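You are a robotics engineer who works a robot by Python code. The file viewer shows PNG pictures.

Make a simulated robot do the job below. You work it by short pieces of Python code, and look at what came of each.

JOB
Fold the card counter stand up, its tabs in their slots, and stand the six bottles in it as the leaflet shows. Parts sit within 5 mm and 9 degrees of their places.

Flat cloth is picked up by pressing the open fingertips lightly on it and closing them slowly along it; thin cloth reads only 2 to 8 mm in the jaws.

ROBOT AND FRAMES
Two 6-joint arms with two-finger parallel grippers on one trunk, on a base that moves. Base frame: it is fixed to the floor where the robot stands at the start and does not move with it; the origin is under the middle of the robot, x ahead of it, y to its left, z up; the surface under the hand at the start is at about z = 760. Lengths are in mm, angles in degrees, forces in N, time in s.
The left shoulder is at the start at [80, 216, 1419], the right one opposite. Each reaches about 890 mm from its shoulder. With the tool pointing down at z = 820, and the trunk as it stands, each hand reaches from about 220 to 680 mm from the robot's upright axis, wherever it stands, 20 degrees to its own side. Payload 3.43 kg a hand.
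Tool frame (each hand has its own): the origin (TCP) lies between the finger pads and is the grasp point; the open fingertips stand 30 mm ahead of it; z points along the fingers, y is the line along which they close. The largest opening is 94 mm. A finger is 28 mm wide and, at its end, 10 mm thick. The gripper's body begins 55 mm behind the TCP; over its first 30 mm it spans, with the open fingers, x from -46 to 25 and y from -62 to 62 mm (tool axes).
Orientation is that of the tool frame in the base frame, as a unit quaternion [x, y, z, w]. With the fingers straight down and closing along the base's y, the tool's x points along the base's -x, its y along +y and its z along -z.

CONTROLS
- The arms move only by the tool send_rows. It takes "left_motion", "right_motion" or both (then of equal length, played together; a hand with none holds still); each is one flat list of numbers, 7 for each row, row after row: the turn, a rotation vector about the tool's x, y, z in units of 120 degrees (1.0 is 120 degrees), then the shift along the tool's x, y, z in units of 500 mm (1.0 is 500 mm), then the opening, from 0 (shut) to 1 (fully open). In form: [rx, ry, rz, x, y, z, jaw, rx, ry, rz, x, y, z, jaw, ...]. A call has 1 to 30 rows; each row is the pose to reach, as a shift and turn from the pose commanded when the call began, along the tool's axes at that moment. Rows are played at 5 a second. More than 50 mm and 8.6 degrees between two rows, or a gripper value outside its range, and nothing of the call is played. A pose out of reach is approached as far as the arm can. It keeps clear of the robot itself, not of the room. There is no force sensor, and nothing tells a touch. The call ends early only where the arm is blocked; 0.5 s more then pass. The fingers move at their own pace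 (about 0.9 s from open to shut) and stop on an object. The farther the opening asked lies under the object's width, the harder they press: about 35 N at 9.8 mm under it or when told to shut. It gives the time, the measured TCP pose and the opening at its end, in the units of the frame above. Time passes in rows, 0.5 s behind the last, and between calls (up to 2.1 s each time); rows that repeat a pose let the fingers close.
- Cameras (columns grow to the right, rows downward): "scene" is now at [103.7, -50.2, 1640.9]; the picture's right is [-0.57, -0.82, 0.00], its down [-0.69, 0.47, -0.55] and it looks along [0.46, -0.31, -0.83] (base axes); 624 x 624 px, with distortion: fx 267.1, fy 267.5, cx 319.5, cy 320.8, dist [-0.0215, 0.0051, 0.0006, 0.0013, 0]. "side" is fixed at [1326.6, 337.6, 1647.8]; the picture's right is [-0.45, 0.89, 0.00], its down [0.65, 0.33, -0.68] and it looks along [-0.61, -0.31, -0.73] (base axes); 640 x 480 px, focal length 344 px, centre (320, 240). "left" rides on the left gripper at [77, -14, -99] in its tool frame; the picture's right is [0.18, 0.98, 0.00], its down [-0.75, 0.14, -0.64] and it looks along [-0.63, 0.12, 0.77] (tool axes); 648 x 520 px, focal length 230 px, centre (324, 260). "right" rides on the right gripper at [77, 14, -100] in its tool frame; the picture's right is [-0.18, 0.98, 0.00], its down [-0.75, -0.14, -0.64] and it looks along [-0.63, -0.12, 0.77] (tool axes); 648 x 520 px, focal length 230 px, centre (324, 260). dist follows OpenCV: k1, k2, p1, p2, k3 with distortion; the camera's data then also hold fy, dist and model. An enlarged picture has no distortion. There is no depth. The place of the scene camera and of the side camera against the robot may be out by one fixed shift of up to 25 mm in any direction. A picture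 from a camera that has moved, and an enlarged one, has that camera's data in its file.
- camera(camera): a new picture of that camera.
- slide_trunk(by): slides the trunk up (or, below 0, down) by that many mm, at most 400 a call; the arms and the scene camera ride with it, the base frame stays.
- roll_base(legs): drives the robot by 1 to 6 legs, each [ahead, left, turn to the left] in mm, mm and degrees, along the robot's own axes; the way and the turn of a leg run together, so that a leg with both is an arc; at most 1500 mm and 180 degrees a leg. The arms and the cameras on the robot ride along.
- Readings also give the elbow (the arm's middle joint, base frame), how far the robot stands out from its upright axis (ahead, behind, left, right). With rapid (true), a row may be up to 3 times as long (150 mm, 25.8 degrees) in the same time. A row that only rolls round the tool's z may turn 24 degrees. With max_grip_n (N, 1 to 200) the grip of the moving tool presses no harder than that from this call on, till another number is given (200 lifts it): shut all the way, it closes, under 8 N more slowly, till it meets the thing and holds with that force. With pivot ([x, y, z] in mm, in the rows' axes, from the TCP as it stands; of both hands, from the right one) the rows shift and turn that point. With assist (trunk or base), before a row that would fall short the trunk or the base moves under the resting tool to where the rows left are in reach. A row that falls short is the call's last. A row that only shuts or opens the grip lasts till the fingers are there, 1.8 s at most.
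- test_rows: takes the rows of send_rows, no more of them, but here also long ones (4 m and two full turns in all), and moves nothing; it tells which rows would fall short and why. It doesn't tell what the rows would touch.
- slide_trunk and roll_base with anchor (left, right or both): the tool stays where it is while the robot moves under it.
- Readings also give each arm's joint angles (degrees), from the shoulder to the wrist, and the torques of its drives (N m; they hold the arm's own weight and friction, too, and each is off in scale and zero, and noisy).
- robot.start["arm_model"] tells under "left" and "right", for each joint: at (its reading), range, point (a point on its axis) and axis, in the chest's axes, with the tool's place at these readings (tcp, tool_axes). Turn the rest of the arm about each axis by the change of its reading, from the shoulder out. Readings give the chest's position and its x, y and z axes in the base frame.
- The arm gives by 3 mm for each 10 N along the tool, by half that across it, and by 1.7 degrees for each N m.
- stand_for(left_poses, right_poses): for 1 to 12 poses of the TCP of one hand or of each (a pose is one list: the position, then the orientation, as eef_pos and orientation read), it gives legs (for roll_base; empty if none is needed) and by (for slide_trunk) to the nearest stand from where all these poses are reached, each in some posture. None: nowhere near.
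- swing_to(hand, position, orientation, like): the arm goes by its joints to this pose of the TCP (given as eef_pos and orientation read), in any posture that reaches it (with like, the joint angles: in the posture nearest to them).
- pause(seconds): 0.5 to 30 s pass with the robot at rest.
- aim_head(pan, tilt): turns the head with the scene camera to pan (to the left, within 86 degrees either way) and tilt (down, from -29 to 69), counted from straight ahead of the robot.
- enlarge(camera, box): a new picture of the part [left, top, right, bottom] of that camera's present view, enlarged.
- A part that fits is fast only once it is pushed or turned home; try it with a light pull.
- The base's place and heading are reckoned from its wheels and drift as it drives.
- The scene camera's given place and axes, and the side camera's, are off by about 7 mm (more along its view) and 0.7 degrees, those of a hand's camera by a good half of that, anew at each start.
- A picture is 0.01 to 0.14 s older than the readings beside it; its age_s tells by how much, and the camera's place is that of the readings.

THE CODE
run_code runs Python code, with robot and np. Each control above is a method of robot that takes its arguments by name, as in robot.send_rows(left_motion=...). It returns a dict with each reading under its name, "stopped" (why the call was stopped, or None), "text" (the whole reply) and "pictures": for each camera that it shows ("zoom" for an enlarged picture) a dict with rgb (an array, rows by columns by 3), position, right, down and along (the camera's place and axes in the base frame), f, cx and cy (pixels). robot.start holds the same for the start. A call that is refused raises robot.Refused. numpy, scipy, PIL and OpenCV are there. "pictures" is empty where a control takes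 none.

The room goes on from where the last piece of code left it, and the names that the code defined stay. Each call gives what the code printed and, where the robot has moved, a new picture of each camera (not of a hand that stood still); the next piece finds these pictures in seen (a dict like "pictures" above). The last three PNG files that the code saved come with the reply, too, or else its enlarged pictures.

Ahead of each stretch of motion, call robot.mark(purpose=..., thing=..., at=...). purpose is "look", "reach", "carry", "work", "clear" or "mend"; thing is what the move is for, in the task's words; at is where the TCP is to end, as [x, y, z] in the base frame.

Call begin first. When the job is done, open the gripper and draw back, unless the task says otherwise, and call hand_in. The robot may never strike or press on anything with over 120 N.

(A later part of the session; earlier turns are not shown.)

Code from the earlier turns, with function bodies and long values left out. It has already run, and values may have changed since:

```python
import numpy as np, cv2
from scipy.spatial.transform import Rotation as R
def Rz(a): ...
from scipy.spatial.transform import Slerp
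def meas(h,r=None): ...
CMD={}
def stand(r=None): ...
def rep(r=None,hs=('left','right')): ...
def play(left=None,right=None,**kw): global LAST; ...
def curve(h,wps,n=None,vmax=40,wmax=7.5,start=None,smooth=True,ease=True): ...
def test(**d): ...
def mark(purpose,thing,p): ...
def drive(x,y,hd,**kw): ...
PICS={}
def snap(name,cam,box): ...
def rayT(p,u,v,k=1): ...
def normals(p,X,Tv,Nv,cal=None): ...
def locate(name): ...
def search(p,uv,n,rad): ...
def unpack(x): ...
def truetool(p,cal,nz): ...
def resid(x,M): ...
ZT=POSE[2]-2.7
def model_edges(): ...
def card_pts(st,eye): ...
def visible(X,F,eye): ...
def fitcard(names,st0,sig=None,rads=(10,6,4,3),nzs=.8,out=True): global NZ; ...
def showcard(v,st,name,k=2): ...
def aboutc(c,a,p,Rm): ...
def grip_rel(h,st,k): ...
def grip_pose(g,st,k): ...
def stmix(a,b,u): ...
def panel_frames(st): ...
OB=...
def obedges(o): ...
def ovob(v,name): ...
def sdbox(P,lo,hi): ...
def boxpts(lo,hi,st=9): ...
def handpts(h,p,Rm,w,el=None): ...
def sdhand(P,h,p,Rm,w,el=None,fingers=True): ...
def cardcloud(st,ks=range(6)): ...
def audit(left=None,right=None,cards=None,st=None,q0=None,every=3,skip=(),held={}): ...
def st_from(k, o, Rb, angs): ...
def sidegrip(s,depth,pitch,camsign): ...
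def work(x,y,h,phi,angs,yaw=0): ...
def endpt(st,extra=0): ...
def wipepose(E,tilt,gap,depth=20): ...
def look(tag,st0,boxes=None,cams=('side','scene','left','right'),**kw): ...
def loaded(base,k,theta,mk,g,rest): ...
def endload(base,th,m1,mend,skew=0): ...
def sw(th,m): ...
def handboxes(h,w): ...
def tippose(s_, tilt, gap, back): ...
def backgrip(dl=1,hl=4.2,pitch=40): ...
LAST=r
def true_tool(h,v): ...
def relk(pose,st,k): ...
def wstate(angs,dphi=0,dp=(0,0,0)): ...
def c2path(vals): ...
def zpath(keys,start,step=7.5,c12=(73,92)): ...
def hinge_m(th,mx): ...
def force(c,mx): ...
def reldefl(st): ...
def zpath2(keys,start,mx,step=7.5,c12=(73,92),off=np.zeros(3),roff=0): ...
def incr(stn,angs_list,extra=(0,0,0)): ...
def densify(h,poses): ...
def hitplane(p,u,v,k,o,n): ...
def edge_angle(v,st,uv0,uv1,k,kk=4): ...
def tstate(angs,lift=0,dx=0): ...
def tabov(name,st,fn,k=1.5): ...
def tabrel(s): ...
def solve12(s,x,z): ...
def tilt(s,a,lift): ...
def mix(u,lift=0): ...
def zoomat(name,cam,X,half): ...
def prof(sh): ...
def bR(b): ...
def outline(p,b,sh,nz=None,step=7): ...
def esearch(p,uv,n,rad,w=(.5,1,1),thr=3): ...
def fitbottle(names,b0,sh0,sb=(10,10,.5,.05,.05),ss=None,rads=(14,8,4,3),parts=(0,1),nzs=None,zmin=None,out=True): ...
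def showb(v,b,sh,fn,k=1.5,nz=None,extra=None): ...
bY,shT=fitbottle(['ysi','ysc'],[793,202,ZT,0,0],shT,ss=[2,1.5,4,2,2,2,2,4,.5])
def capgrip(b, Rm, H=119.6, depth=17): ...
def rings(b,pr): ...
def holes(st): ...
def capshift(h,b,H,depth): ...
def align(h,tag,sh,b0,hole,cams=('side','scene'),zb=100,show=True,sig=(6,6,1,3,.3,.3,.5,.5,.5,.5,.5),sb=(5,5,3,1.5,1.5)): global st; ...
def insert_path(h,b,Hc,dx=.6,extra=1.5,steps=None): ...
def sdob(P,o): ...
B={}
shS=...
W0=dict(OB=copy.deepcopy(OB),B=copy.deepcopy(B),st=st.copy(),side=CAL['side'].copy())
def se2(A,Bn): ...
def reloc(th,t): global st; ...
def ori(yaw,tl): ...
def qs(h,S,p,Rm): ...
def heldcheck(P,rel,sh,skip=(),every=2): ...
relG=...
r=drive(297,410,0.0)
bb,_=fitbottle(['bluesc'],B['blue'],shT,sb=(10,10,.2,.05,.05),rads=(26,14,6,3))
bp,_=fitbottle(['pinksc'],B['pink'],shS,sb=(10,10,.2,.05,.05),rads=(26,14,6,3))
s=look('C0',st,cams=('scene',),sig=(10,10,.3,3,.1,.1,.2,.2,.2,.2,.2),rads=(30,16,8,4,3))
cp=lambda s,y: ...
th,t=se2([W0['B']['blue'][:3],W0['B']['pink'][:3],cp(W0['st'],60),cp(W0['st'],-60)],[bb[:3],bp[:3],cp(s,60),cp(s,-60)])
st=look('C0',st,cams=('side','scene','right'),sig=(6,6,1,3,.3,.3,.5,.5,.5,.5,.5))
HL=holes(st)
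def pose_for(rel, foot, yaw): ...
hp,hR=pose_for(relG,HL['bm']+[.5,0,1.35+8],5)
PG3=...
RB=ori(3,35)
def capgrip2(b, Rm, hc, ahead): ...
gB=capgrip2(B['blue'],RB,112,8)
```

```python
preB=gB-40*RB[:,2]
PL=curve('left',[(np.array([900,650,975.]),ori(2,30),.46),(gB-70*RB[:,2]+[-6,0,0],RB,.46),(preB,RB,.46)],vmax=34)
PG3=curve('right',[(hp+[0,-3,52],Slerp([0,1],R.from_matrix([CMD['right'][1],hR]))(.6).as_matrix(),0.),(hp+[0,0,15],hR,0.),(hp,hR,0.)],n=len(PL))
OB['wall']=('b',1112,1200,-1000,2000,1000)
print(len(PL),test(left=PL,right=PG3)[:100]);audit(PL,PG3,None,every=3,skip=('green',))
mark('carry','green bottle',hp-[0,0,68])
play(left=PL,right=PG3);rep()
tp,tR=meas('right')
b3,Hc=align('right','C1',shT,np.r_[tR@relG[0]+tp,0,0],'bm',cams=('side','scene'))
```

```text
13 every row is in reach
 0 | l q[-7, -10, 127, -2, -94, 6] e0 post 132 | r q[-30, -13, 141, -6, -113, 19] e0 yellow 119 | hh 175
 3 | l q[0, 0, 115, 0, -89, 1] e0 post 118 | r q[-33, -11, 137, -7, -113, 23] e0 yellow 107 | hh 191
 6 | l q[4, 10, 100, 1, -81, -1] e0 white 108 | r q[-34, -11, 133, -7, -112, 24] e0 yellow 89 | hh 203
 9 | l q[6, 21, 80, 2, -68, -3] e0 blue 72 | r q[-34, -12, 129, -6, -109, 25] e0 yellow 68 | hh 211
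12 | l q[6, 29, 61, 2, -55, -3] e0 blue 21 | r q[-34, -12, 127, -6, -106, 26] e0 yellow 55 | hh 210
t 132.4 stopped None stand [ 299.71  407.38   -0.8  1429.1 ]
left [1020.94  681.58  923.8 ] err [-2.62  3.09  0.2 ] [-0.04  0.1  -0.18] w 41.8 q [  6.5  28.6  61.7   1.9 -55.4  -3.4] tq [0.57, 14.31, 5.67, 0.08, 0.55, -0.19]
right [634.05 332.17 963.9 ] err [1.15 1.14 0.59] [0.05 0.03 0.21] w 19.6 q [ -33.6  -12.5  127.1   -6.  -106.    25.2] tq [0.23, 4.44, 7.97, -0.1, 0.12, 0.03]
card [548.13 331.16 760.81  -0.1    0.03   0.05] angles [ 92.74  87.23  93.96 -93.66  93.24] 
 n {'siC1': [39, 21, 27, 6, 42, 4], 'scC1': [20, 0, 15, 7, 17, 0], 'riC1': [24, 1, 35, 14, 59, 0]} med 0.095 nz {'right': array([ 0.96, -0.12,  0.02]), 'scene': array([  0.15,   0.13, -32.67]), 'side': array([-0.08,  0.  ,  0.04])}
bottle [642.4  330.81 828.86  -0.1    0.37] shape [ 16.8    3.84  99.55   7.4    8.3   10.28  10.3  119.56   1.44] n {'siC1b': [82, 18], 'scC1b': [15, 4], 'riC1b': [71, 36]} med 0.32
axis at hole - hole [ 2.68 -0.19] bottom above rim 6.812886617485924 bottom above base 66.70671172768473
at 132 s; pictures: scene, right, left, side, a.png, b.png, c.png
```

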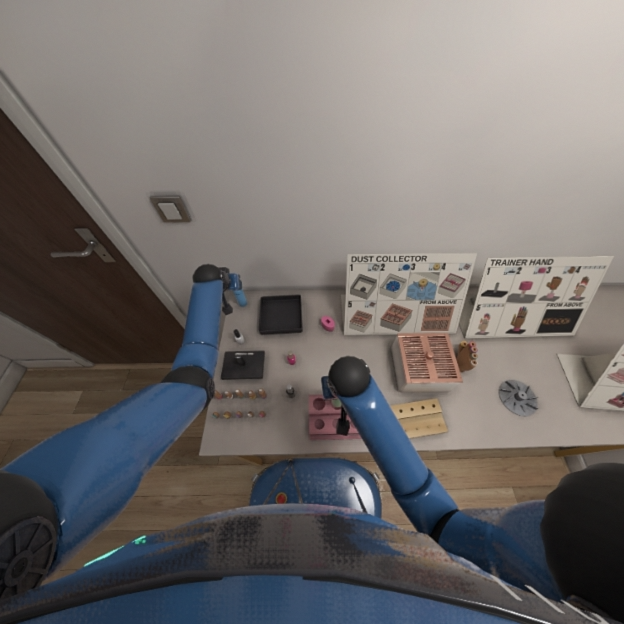

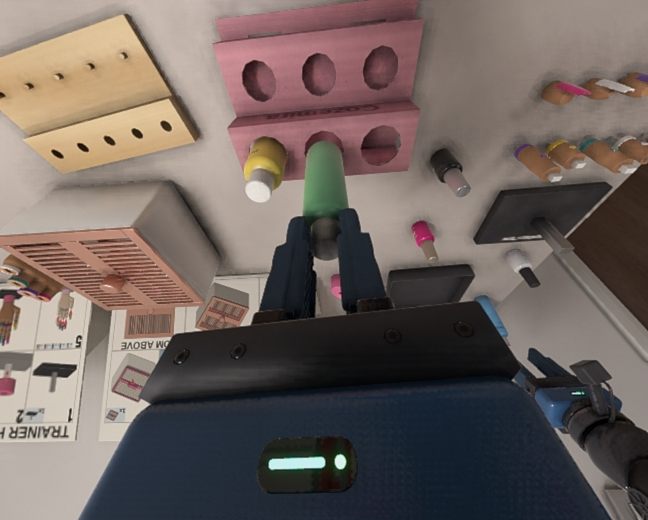

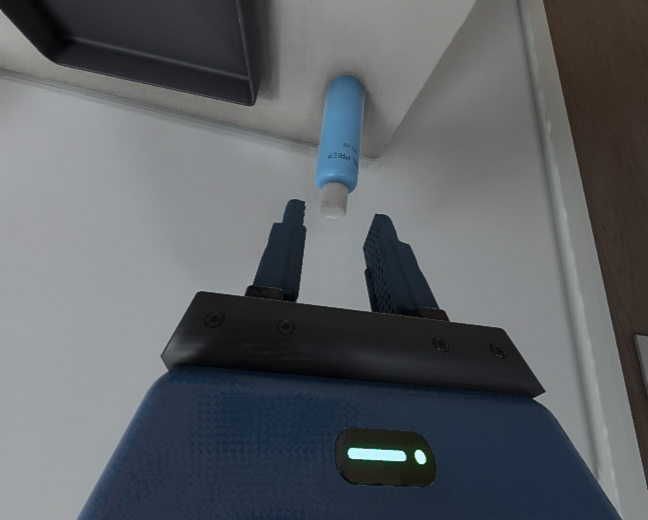

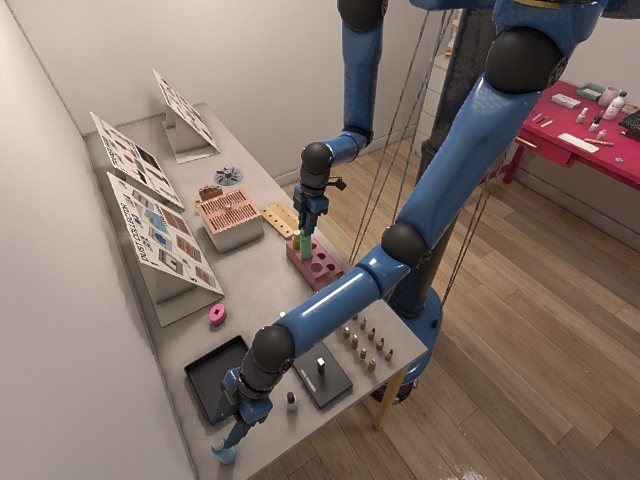

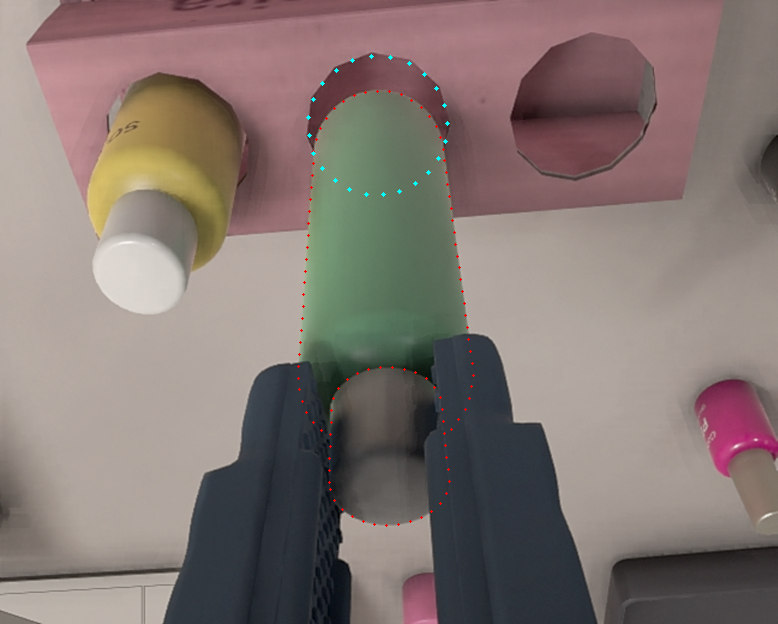

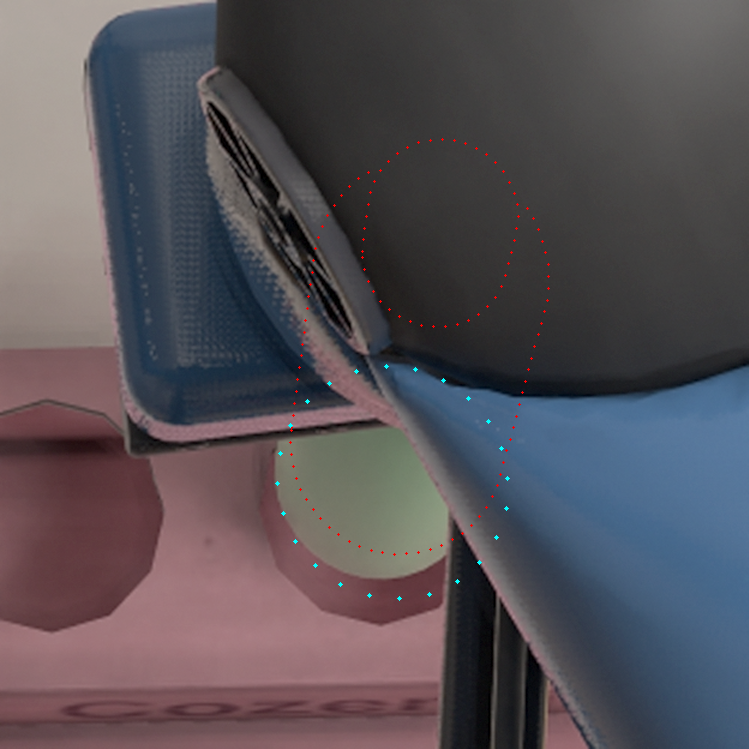

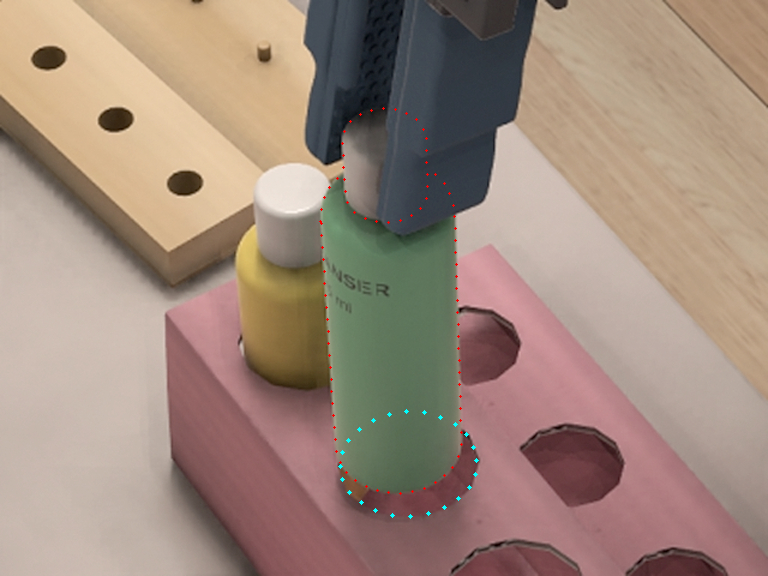

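```python
b3,Hc=align('right','C1',shT,b3,'bm',cams=('side',),show=False)
zoomat('ble','left',[*B['blue'][:2],ZT+70],85)
bl,_=fitbottle(['ble'],B['blue'],shT,sb=(10,10,3,.05,.05));showb('ble',bl,shT,'a.png',1.2)
tp,tR=meas('left');print('cap in tool',tR.T@(bl[:3]+[0,0,112]-tp))
# where do the fingers' inner faces lie for this camera?
snap('lfing','left',[270,170,410,282]);p=PICS['lfing'];w=LAST['left_gripper_width']
X=np.array([[x,s*w/2,z] for s in(-1,1) for x in(-10,10) for z in (30,20,10)])@tR.T+tp
showb('lfing',bl,shT,'b.png',1.5,None,X)
tp,tR=meas('right');snap('rfing','right',[262,180,392,284]);w=20.6
X=np.array([[x,s*w/2,z] for s in(-1,1) for x in(-10,10) for z in (30,20,10)])@tR.T+tp
showb('rfing',b3,shT,'c.png',1.5,None,X)
```

```text
card [548.14 331.18 760.68  -0.11   0.06   0.03] angles [ 92.72  87.24  93.97 -93.7   92.85] 
 n {'siC1': [41, 21, 22, 5, 43, 5], 'riC1': [24, 1, 37, 14, 60, 0]} med 0.082 nz {'right': array([ 0.86, -0.06, -0.07]), 'side': array([-0.06,  0.01,  0.02])}
bottle [642.39 330.81 828.71  -0.07   0.38] shape [ 16.8    3.84  99.55   7.4    8.3   10.28  10.3  119.56   1.44] n {'siC1b': [82, 18], 'riC1b': [72, 38]} med 0.3
axis at hole - hole [ 2.67 -0.23] bottom above rim 6.73011671405518 bottom above base 66.68252345526358
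bottle [1057.76  678.1   760.9     0.01    0.09] shape [ 16.8    3.84  99.55   7.4    8.3   10.28  10.3  119.56   1.44] n {'ble': [113, 48]} med 0.29
cap in tool [-0.9  -5.25 62.7 ]
at 132 s; pictures: a.png, b.png, c.png
```

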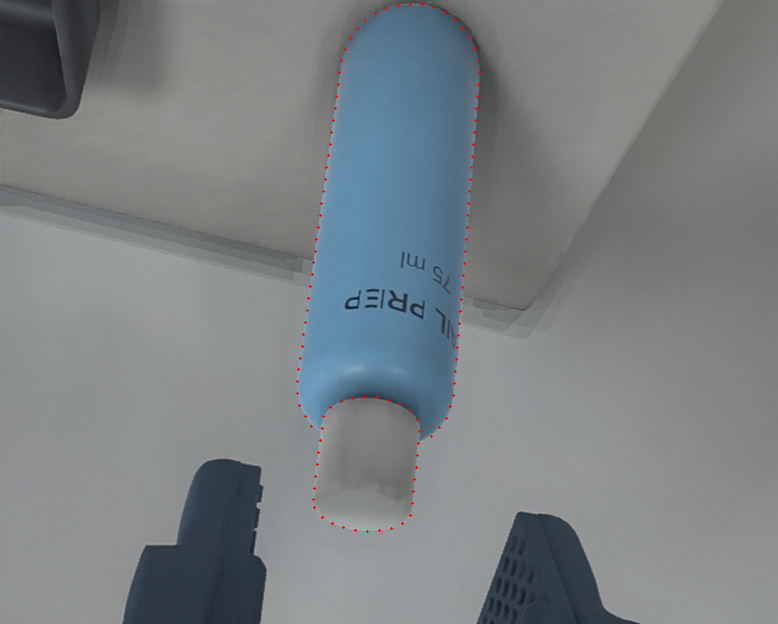

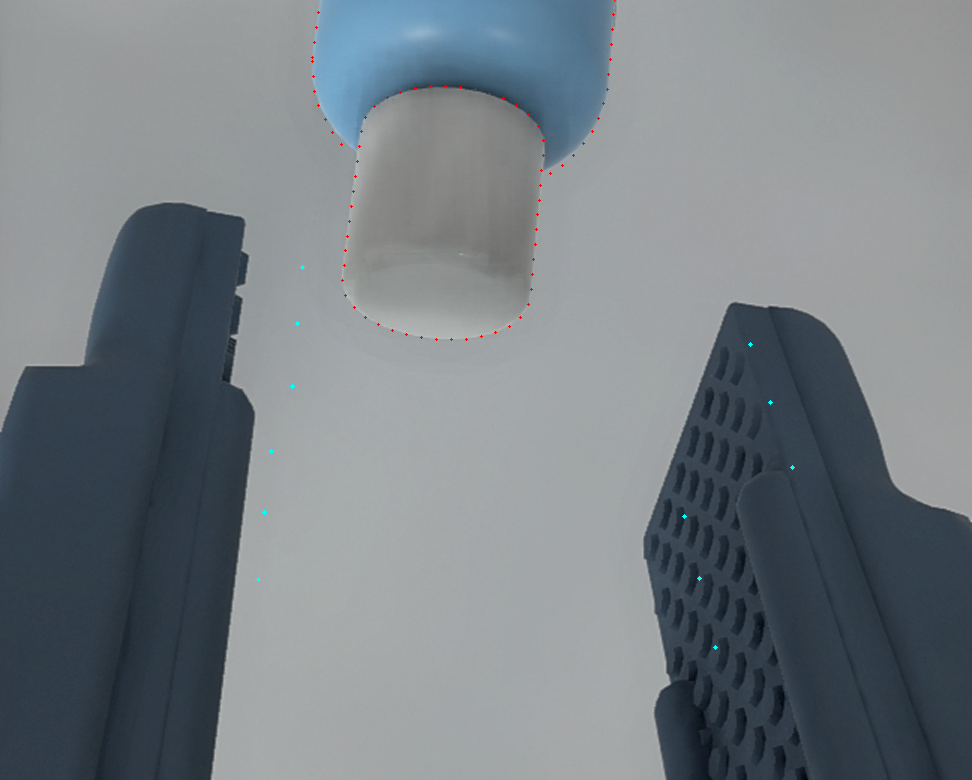

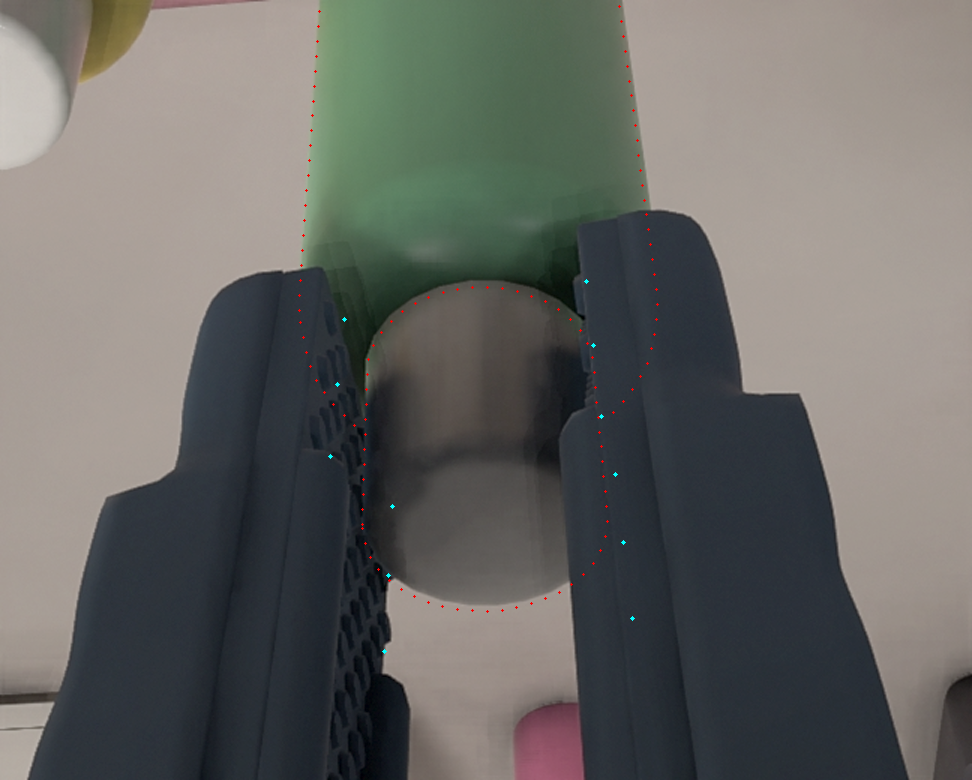

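```python
YM={}
for h,n,uv in(('left','lfing',[(245,218),(731,303)]),('right','rfing',[(324,267),(579,225)])):
    p=PICS[n];tp,tR=p['tool'];Q=[]
    for u,v in uv:
        o,d=rayT(p,u,v,1.5);o=tR.T@(o-tp);d=tR.T@d;Q.append(o+d*(30-o[2])/d[2])
    print(h,Q,LAST[h+'_gripper_width']);YM[h]=np.mean(Q,0)
print(YM)
```

```text
left [array([ 13.72, -26.53,  30.  ]), array([13.67, 17.8 , 30.  ])] 41.8
right [array([ 15.13, -10.84,  30.  ]), array([15.22, 10.39, 30.  ])] 19.6
{'left': array([13.7 , -4.36, 30.  ]), 'right': array([15.17, -0.23, 30.  ])}
at 132 s; pictures: none, as the robot has not moved
```

```python
tp,tR=meas('left');f=np.r_[-tR[:2,0],0];f/=np.linalg.norm(f)
corner=bl[:3]+[0,0,100.9]-4*f
want=corner-tR@[13.7,YM['left'][1],30];d=want-tp;print(d,tR.T@d)
P=insert_path('right',b3,Hc,extra=2.5)
p0=CMD['left'][0];gB=p0+d
PL=curve('left',[(gB,RB,.42)],n=len(P))
play(left=PL,right=P);rep()
b4,Hc=align('right','C2',shT,[Hc[0]+.5,Hc[1],st[2]+1.35,0,0],'bm',cams=('side',),show=True)
zoomat('ble','left',[*B['blue'][:2],ZT+70],105)
bl,_=fitbottle(['ble'],bl,shT,sb=(10,10,3,.05,.05));showb('ble',bl,shT,'c.png',1.2)
tp,tR=meas('left');print('cap in tool',tR.T@(bl[:3]+[0,0,112]-tp),'corner',tp+tR@[13.7,YM['left'][1],30]-bl[:3])
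```

```text
[ 26.69   0.42 -29.56] [-4.96 -0.88 39.51]
t 134.7 stopped None stand [ 299.35  407.4    -0.8  1429.2 ]
left [1048.15  680.31  892.2 ] err [-2.1   1.4  -1.84] [-0.02  0.18  0.47] w 40.1 q [  6.3  36.9  41.4   1.7 -43.5  -2.9] tq [-0.39, 15.71, 5.14, -0.09, 0.43, -0.02]
right [630.94 331.73 896.3 ] err [-0.07  1.42  2.15] [-0.29 -0.16  0.21] w 19.6 q [-33.8 -15.2 117.   -6.  -93.1  26.8] tq [0.65, 2.22, 5.34, 0.32, 0.03, -0.06]
card [548.26 331.33 760.75  -0.08   0.05   0.04] angles [ 92.74  87.21  94.05 -93.63  92.99] 
 n {'siC2': [25, 21, 34, 6, 34, 0], 'riC2': [26, 4, 44, 14, 58, 4]} med 0.086 nz {'right': array([ 0.29, -0.92, -0.12]), 'side': array([-0.04,  0.06,  0.01])}
bottle [639.7  330.28 762.18  -0.12   0.3 ] shape [ 16.8    3.84  99.55   7.4    8.3   10.28  10.3  119.56   1.44] n {'siC2b': [45, 19], 'riC2b': [36, 39]} med 0.37
axis at hole - hole [-0.27 -0.57] bottom above rim -59.852307504109696 bottom above base 0.08745151645180149
bottle [1059.5   677.6   761.72    0.27    0.2 ] shape [ 16.8    3.84  99.55   7.4    8.3   10.28  10.3  119.56   1.44] n {'ble': [114, 48]} med 0.21
cap in tool [ 1.39 -3.39 21.55] corner [-5.21 -1.29 98.03]
at 135 s; pictures: scene, right, left, side, a.png, b.png, c.png
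```

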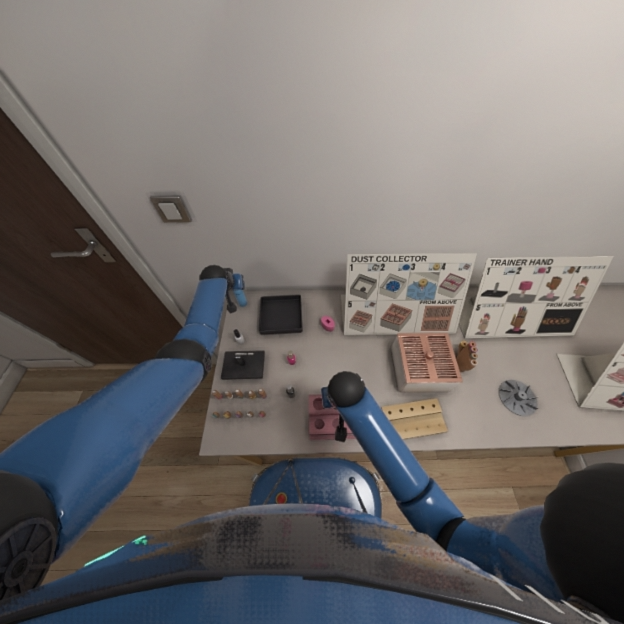

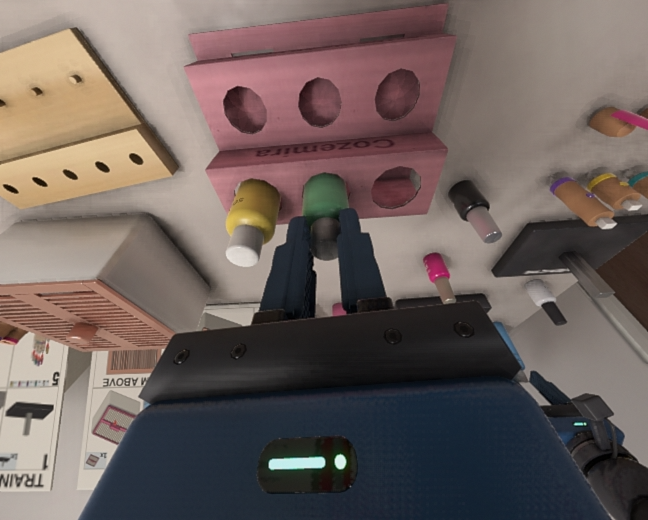

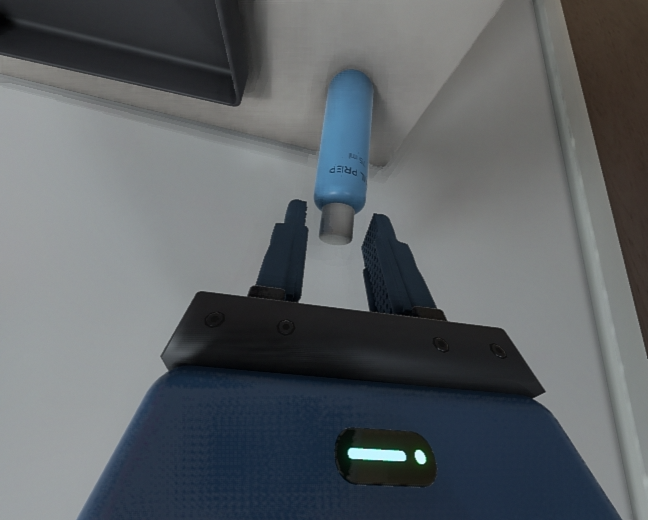

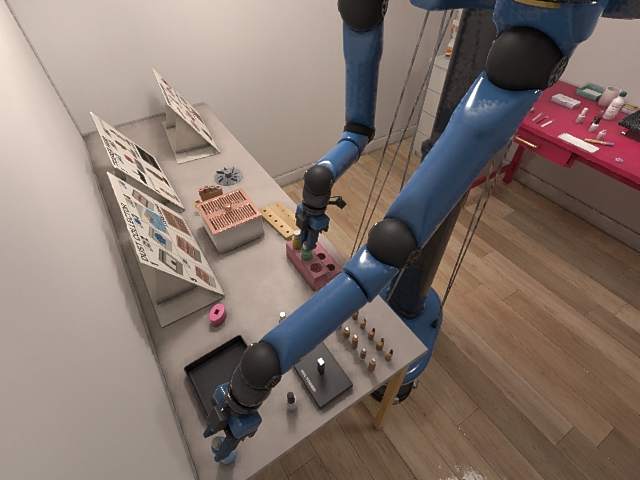

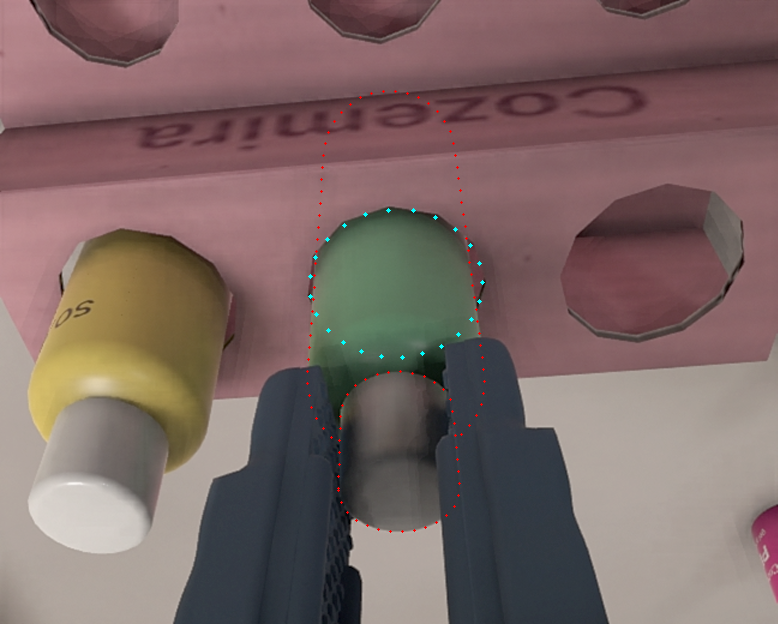

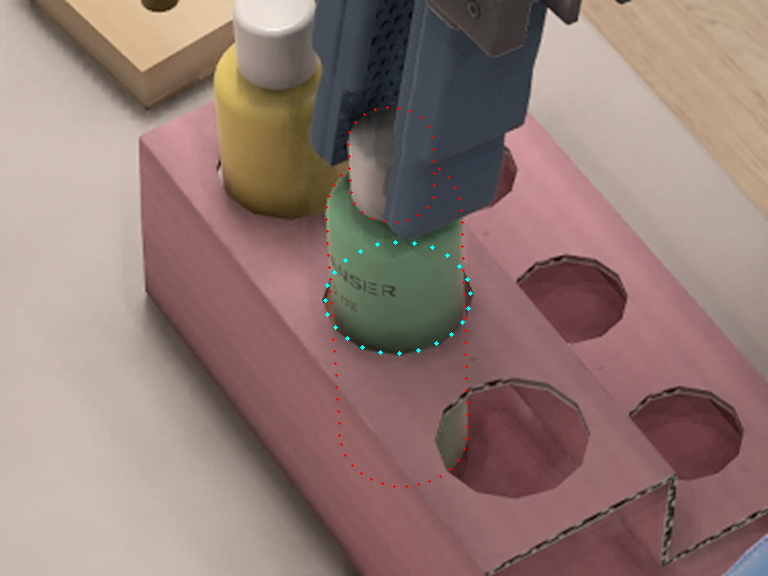

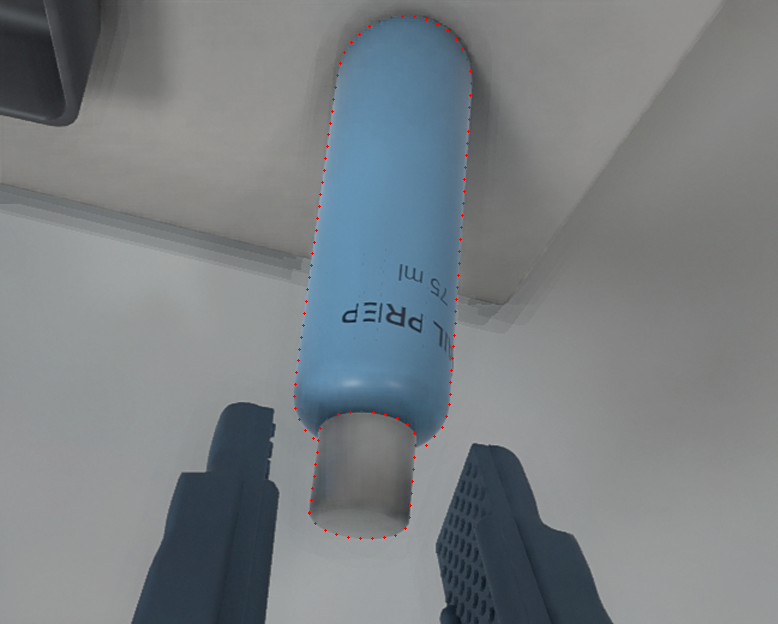

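```python
OB['green']=('c',*b4[:2],17,123)
pr,Rr_=CMD['right'];gB=CMD['left'][0]+[1,1.0,4.]
mark('reach','blue bottle',gB)
play(left=[(gB,RB,.36)],right=[(pr,Rr_,0.)])
play(left=[(gB,RB,0.)],right=[(pr,Rr_,.38)],max_grip_n=22);rep()
zoomat('ble','left',[*B['blue'][:2],ZT+70],105)
b2,_=fitbottle(['ble'],bl,shT,sb=(10,10,3,2,2));showb('ble',b2,shT,'a.png',1.2)
tp,tR=meas('left');print('cap in tool',tR.T@(b2[:3]+bR(b2)@[0,0,112]-tp),'corner',tp+tR@[13.7,YM['left'][1],30]-b2[:3])
relB=(tR.T@(b2[:3]-tp),tR.T@bR(b2));print(relB[0],relB[1][:,2])
HL=holes(st)
hp,hR=pose_for(relB,HL['bl']+[-1,0,1.35+8],-25)
PL=curve('left',[(gB+[-8,-2,35],RB,0.),(gB+[-90,-45,100],ori(-3,35),0.),(np.array([760,490,gB[2]+112]),ori(-17,35),0.),(hp+[10,18,36],hR,0.),(hp+[0,0,14],hR,0.),(hp,hR,0.)],vmax=34)
park=np.array([545,105,960.]);RPk=ori(20,14)
PR=curve('right',[(pr+[-3,0,36],Rr_,.40),(pr+[-30,-70,75],ori(10,14),.45),(park,RPk,.5)],n=11)
PR+=[PR[-1]]*(len(PL)-len(PR))
print(len(PL),test(left=PL,right=PR)[:100]);heldcheck(PL,relB,shT,skip=('blue',),every=2);audit(PL,PR,None,every=2,skip=('blue',));
```

```text
t 137.1 stopped None stand [ 299.49  407.37   -0.8  1429.1 ]
left [1050.67  682.14  896.4 ] err [-0.58  2.24 -1.64] [-0.02  0.18  0.47] w 19.7 q [  6.3  37.2  41.5   1.7 -43.9  -2.9] tq [-0.41, 15.43, 5.43, -0.03, 0.33, -0.04]
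right [630.35 330.57 893.1 ] err [-0.66  0.26 -1.05] [-0.29 -0.16  0.21] w 35.8 q [-33.9 -15.4 116.7  -6.  -92.6  27. ] tq [-0.17, 4.01, 7.68, -0.07, 0.15, 0.03]
bottle [1056.79  678.71  761.29    0.5     0.97] shape [ 16.8    3.84  99.55   7.4    8.3   10.28  10.3  119.56   1.44] n {'ble': [112, 38]} med 0.19
cap in tool [ 7.47 -1.96 22.98] corner [  0.01  -0.57 102.66]
[ 72.3   -3.78 114.29] [-0.58  0.02 -0.82]
21 right hand would fall short: row 9, 10, 11, 12, 13, 14, 15, 16, 17, 18, 19, 20, 21 (row 9: the arm w
0 foot [1055.  676.   19.] [('wall', 40), ('tray', 50)]
2 foot [1028.  665.   67.] [('tray', 50), ('wall', 67)]
4 foot [978. 637. 100.] [('tray', 65), ('white', 67)]
6 foot [932. 608. 106.] [('white', 53), ('tray', 70)]
8 foot [883. 573. 110.] [('white', 73), ('tray', 75)]
10 foot [834. 536. 113.] [('pink', 53), ('tray', 96)]
12 foot [785. 499. 114.] [('pink', 40), ('black', 78)]
14 foot [734. 464. 114.] [('black', 42), ('pink', 58)]
16 foot [680. 431. 111.] [('black', 40), ('green', 74)]
18 foot [644. 395. 100.] [('green', 31), ('black', 69)]
20 foot [639. 385.  69.] [('green', 21), ('yellow', 74)]
 0 | l q[6, 35, 48, 2, -49, -3] e0 wall 34 | r q[-34, -15, 120, -6, -96, 27] e0 green 1 | hh 214 !!
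 2 | l q[6, 28, 69, 3, -62, -4] e0 wall 62 | r q[-30, -19, 130, -5, -100, 21] e0 yellow 40 | hh 235
 4 | l q[4, 20, 88, 3, -73, -5] e0 wall 111 | r q[-16, -27, 138, -1, -97, 4] e0 yellow 61 | hh 286
 6 | l q[1, 13, 99, 3, -77, -6] e0 white 143 | r q[3, -32, 140, 4, -95, -17] e0 yellow 78 | hh 330
 8 | l q[-3, 6, 109, 3, -80, -5] e0 white 154 | r q[26, -33, 140, 10, -97, -43] e0 dust 112 | hh 310
10 | l q[-9, 0, 117, 2, -82, -2] e0 pink 149 | r q[39, -31, 138, 12, -100, -57] e0 dust 118 | hh 259
12 | l q[-16, -6, 124, -1, -82, 1] e0 pink 143 | r q[39, -31, 138, 12, -100, -57] e0 dust 118 | hh 256
14 | l q[-25, -12, 129, -4, -82, 6] e0 black 145 | r q[39, -31, 138, 12, -100, -57] e0 dust 118 | hh 253
16 | l q[-37, -17, 132, -10, -81, 14] e0 green 122 | r q[39, -31, 138, 12, -100, -57] e0 dust 118 | hh 239
18 | l q[-49, -18, 131, -15, -81, 23] e0 green 89 | r q[39, -31, 138, 12, -100, -57] e0 dust 118 | hh 198
20 | l q[-52, -19, 126, -17, -76, 27] e0 green 57 | r q[39, -31, 138, 12, -100, -57] e0 dust 118 | hh 185
at 137 s; pictures: scene, right, left, side, a.png
```

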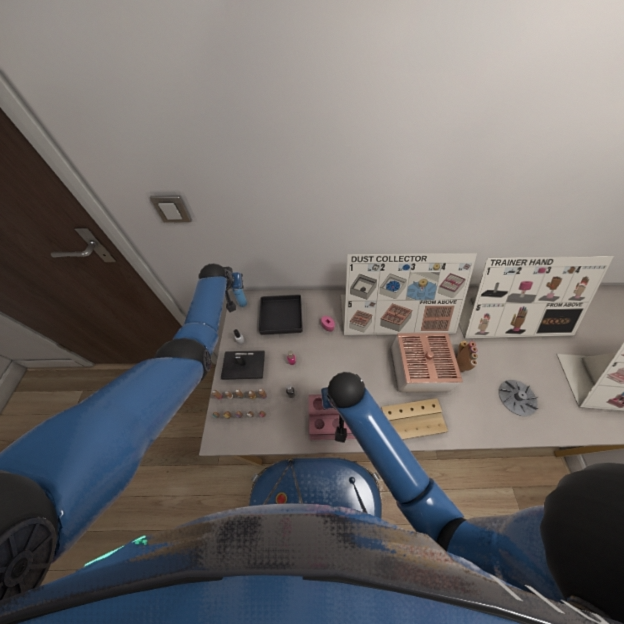

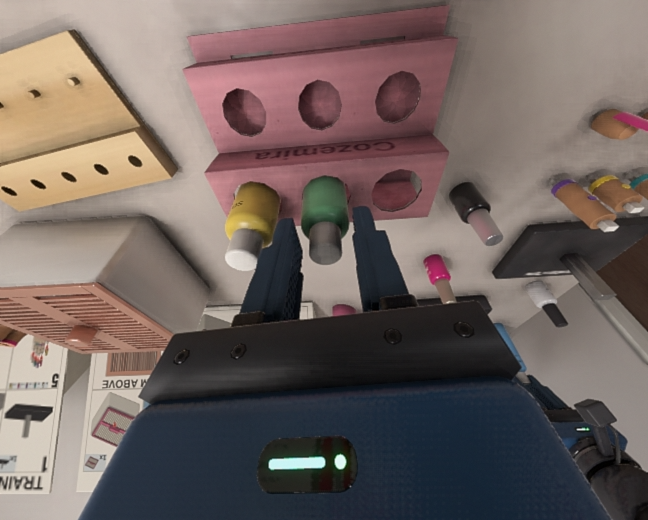

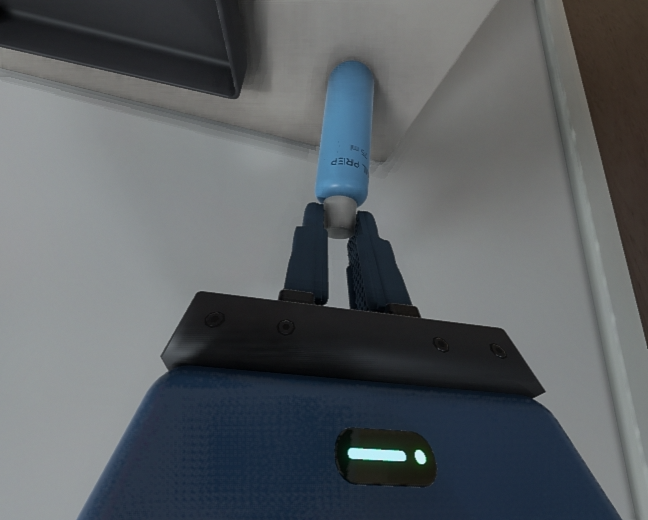

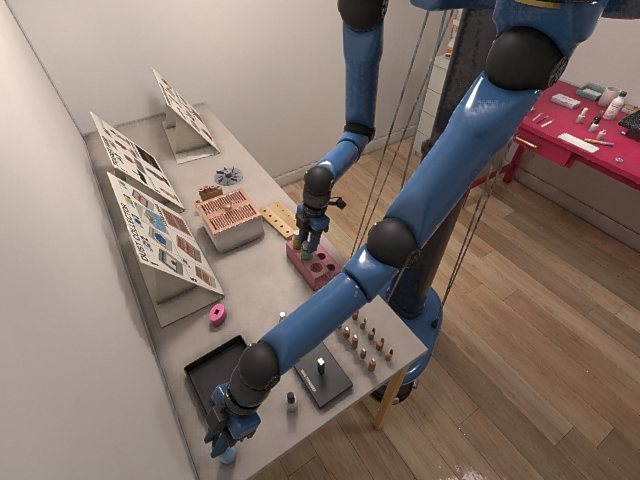

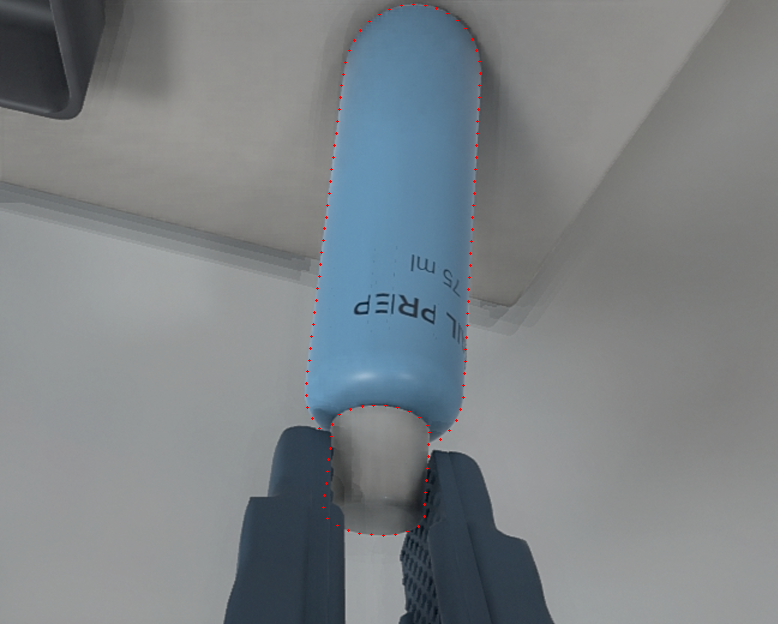

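```python
def inview(h,p,Rm,X):
    cam={'right':([77,14,-100],[-.18,.98,0],[-.75,-.14,-.64],[-.63,-.12,.77]),'left':([77,-14,-99],[.18,.98,0],[-.75,.14,-.64],[-.63,.12,.77])}[h]
    L=(np.array(X)-p)@Rm-cam[0];c=L@np.array(cam[1:]).T;return np.round(np.c_[324+230*c[:,0]/c[:,2],260+230*c[:,1]/c[:,2]]).tolist()
for park,RPk in((np.array([600,130,950.]),ori(15,10)),(np.array([610,110,950.]),ori(20,8)),(np.array([590,140,940.]),ori(10,8))):
    PR=curve('right',[(pr+[-3,0,38],Rr_,.40),(pr+[-12,-60,66],ori(8,11),.45),(park,RPk,.5)],n=10)
    print(test(right=PR)[:200],qs('right',stand(),park,RPk),inview('right',park,RPk,[HL[k] for k in('fr','fl','bl')]))
    audit(None,PR,None,every=3,skip=('blue',))
```

```text
every row is in reach [19, -23, 133, 6, -101, -34] [[463.0, 131.0], [558.0, 139.0], [540.0, 198.0]]
 0 | l q[6, 37, 41, 2, -44, -3] e0 wall 32 | r q[-34, -15, 120, -6, -96, 27] e0 green 1 | hh 218 !!
 3 | l q[6, 37, 41, 2, -44, -3] e0 wall 32 | r q[-22, -20, 132, -3, -101, 12] e0 yellow 47 | hh 275
 6 | l q[6, 37, 41, 2, -44, -3] e0 wall 32 | r q[1, -24, 135, 3, -100, -13] e0 yellow 60 | hh 361
 9 | l q[6, 37, 41, 2, -44, -3] e0 wall 32 | r q[19, -23, 133, 6, -101, -34] e0 dust 71 | hh 408
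every row is in reach [23, -19, 130, 6, -105, -42] [[478.0, 143.0], [563.0, 159.0], [544.0, 214.0]]
 0 | l q[6, 37, 41, 2, -44, -3] e0 wall 32 | r q[-34, -15, 120, -6, -96, 27] e0 green 2 | hh 218 !!
 3 | l q[6, 37, 41, 2, -44, -3] e0 wall 32 | r q[-20, -21, 133, -2, -101, 10] e0 yellow 47 | hh 283
 6 | l q[6, 37, 41, 2, -44, -3] e0 wall 32 | r q[5, -22, 134, 3, -103, -20] e0 yellow 67 | hh 375
 9 | l q[6, 37, 41, 2, -44, -3] e0 wall 32 | r q[23, -19, 130, 6, -105, -42] e0 dust 63 | hh 413
every row is in reach [16, -25, 132, 4, -100, -26] [[457.0, 138.0], [563.0, 136.0], [549.0, 199.0]]
 0 | l q[6, 37, 41, 2, -44, -3] e0 wall 32 | r q[-34, -15, 120, -6, -96, 27] e0 green 1 | hh 218 !!
 3 | l q[6, 37, 41, 2, -44, -3] e0 wall 32 | r q[-22, -20, 132, -3, -102, 13] e0 yellow 47 | hh 272
 6 | l q[6, 37, 41, 2, -44, -3] e0 wall 32 | r q[-1, -24, 135, 1, -101, -8] e0 yellow 55 | hh 352
 9 | l q[6, 37, 41, 2, -44, -3] e0 wall 32 | r q[16, -25, 132, 4, -100, -26] e0 dust 75 | hh 402
at 137 s; pictures: scene, side
```

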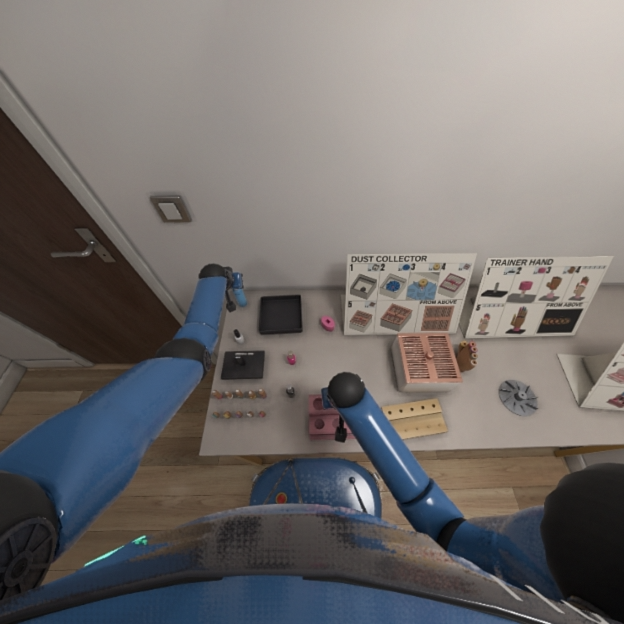

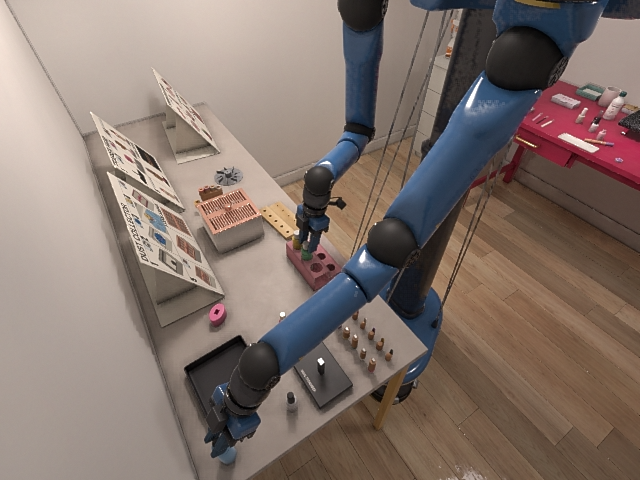

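```python
park=np.array([600,130,950.]);RPk=ori(12,10)
PR=[(pr+[-1,0,12],Rr_,.40),(pr+[-3,0,34],Rr_,.40)]
PR+=curve('right',[(pr+[-12,-55,62],ori(7,11),.45),(park,RPk,.5)],n=9,start=PR[-1],ease=True)
PR+=[PR[-1]]*(len(PL)-len(PR))
t_=test(left=PL,right=PR);print(t_[:200])
assert t_.startswith('every')
mark('carry','blue bottle',hp-[0,0,68])
play(left=PL,right=PR);rep()
tp,tR=meas('left')
b3,Hc=align('left','D1',shT,np.r_[tR@relB[0]+tp,0,0],'bl',cams=('side','right'))
```

```text
every row is in reach
t 141.7 stopped None stand [ 299.56  407.64   -0.8  1429.1 ]
left [632.14 389.19 963.  ] err [-0.92 -0.26 -2.16] [-0.07  0.05  0.06] w 19.6 q [-51.7 -18.9 125.8 -16.7 -75.6  26.9] tq [0.18, 1.37, 5.64, -0.45, 0.46, -0.14]
right [600.23 131.08 951.  ] err [0.23 1.08 1.  ] [-0.01  0.01  0.14] w 46.2 q [  18.8  -23.5  133.     5.3 -100.9  -30.4] tq [0.03, 1.04, 7.13, 0.13, 0.24, 0.11]
card [548.34 331.19 761.39  -0.13  -0.02   0.06] angles [ 92.9   87.2   94.09 -93.78  93.12] 
 n {'siD1': [35, 23, 27, 6, 31, 3], 'riD1': [52, 11, 41, 14, 58, 3], 'leD1': [9, 12, 28, 9, 20, 0]} med 0.072 nz {'left': array([ 2.45,  1.18, -1.03]), 'right': array([ 0.21,  0.13, -0.71]), 'side': array([-0.06, -0.07,  0.07])}
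bottle [642.36 385.53 826.91  -0.51   0.01] shape [ 16.8    3.84  99.55   7.4    8.3   10.28  10.3  119.56   1.44] n {'siD1b': [80, 9], 'riD1b': [110, 16], 'leD1b': [104, 37]} med 0.46
axis at hole - hole [2.45 0.81] bottom above rim 4.376496283392521 bottom above base 64.17412994599604
at 142 s; pictures: scene, right, left, side, a.png, b.png, c.png
```

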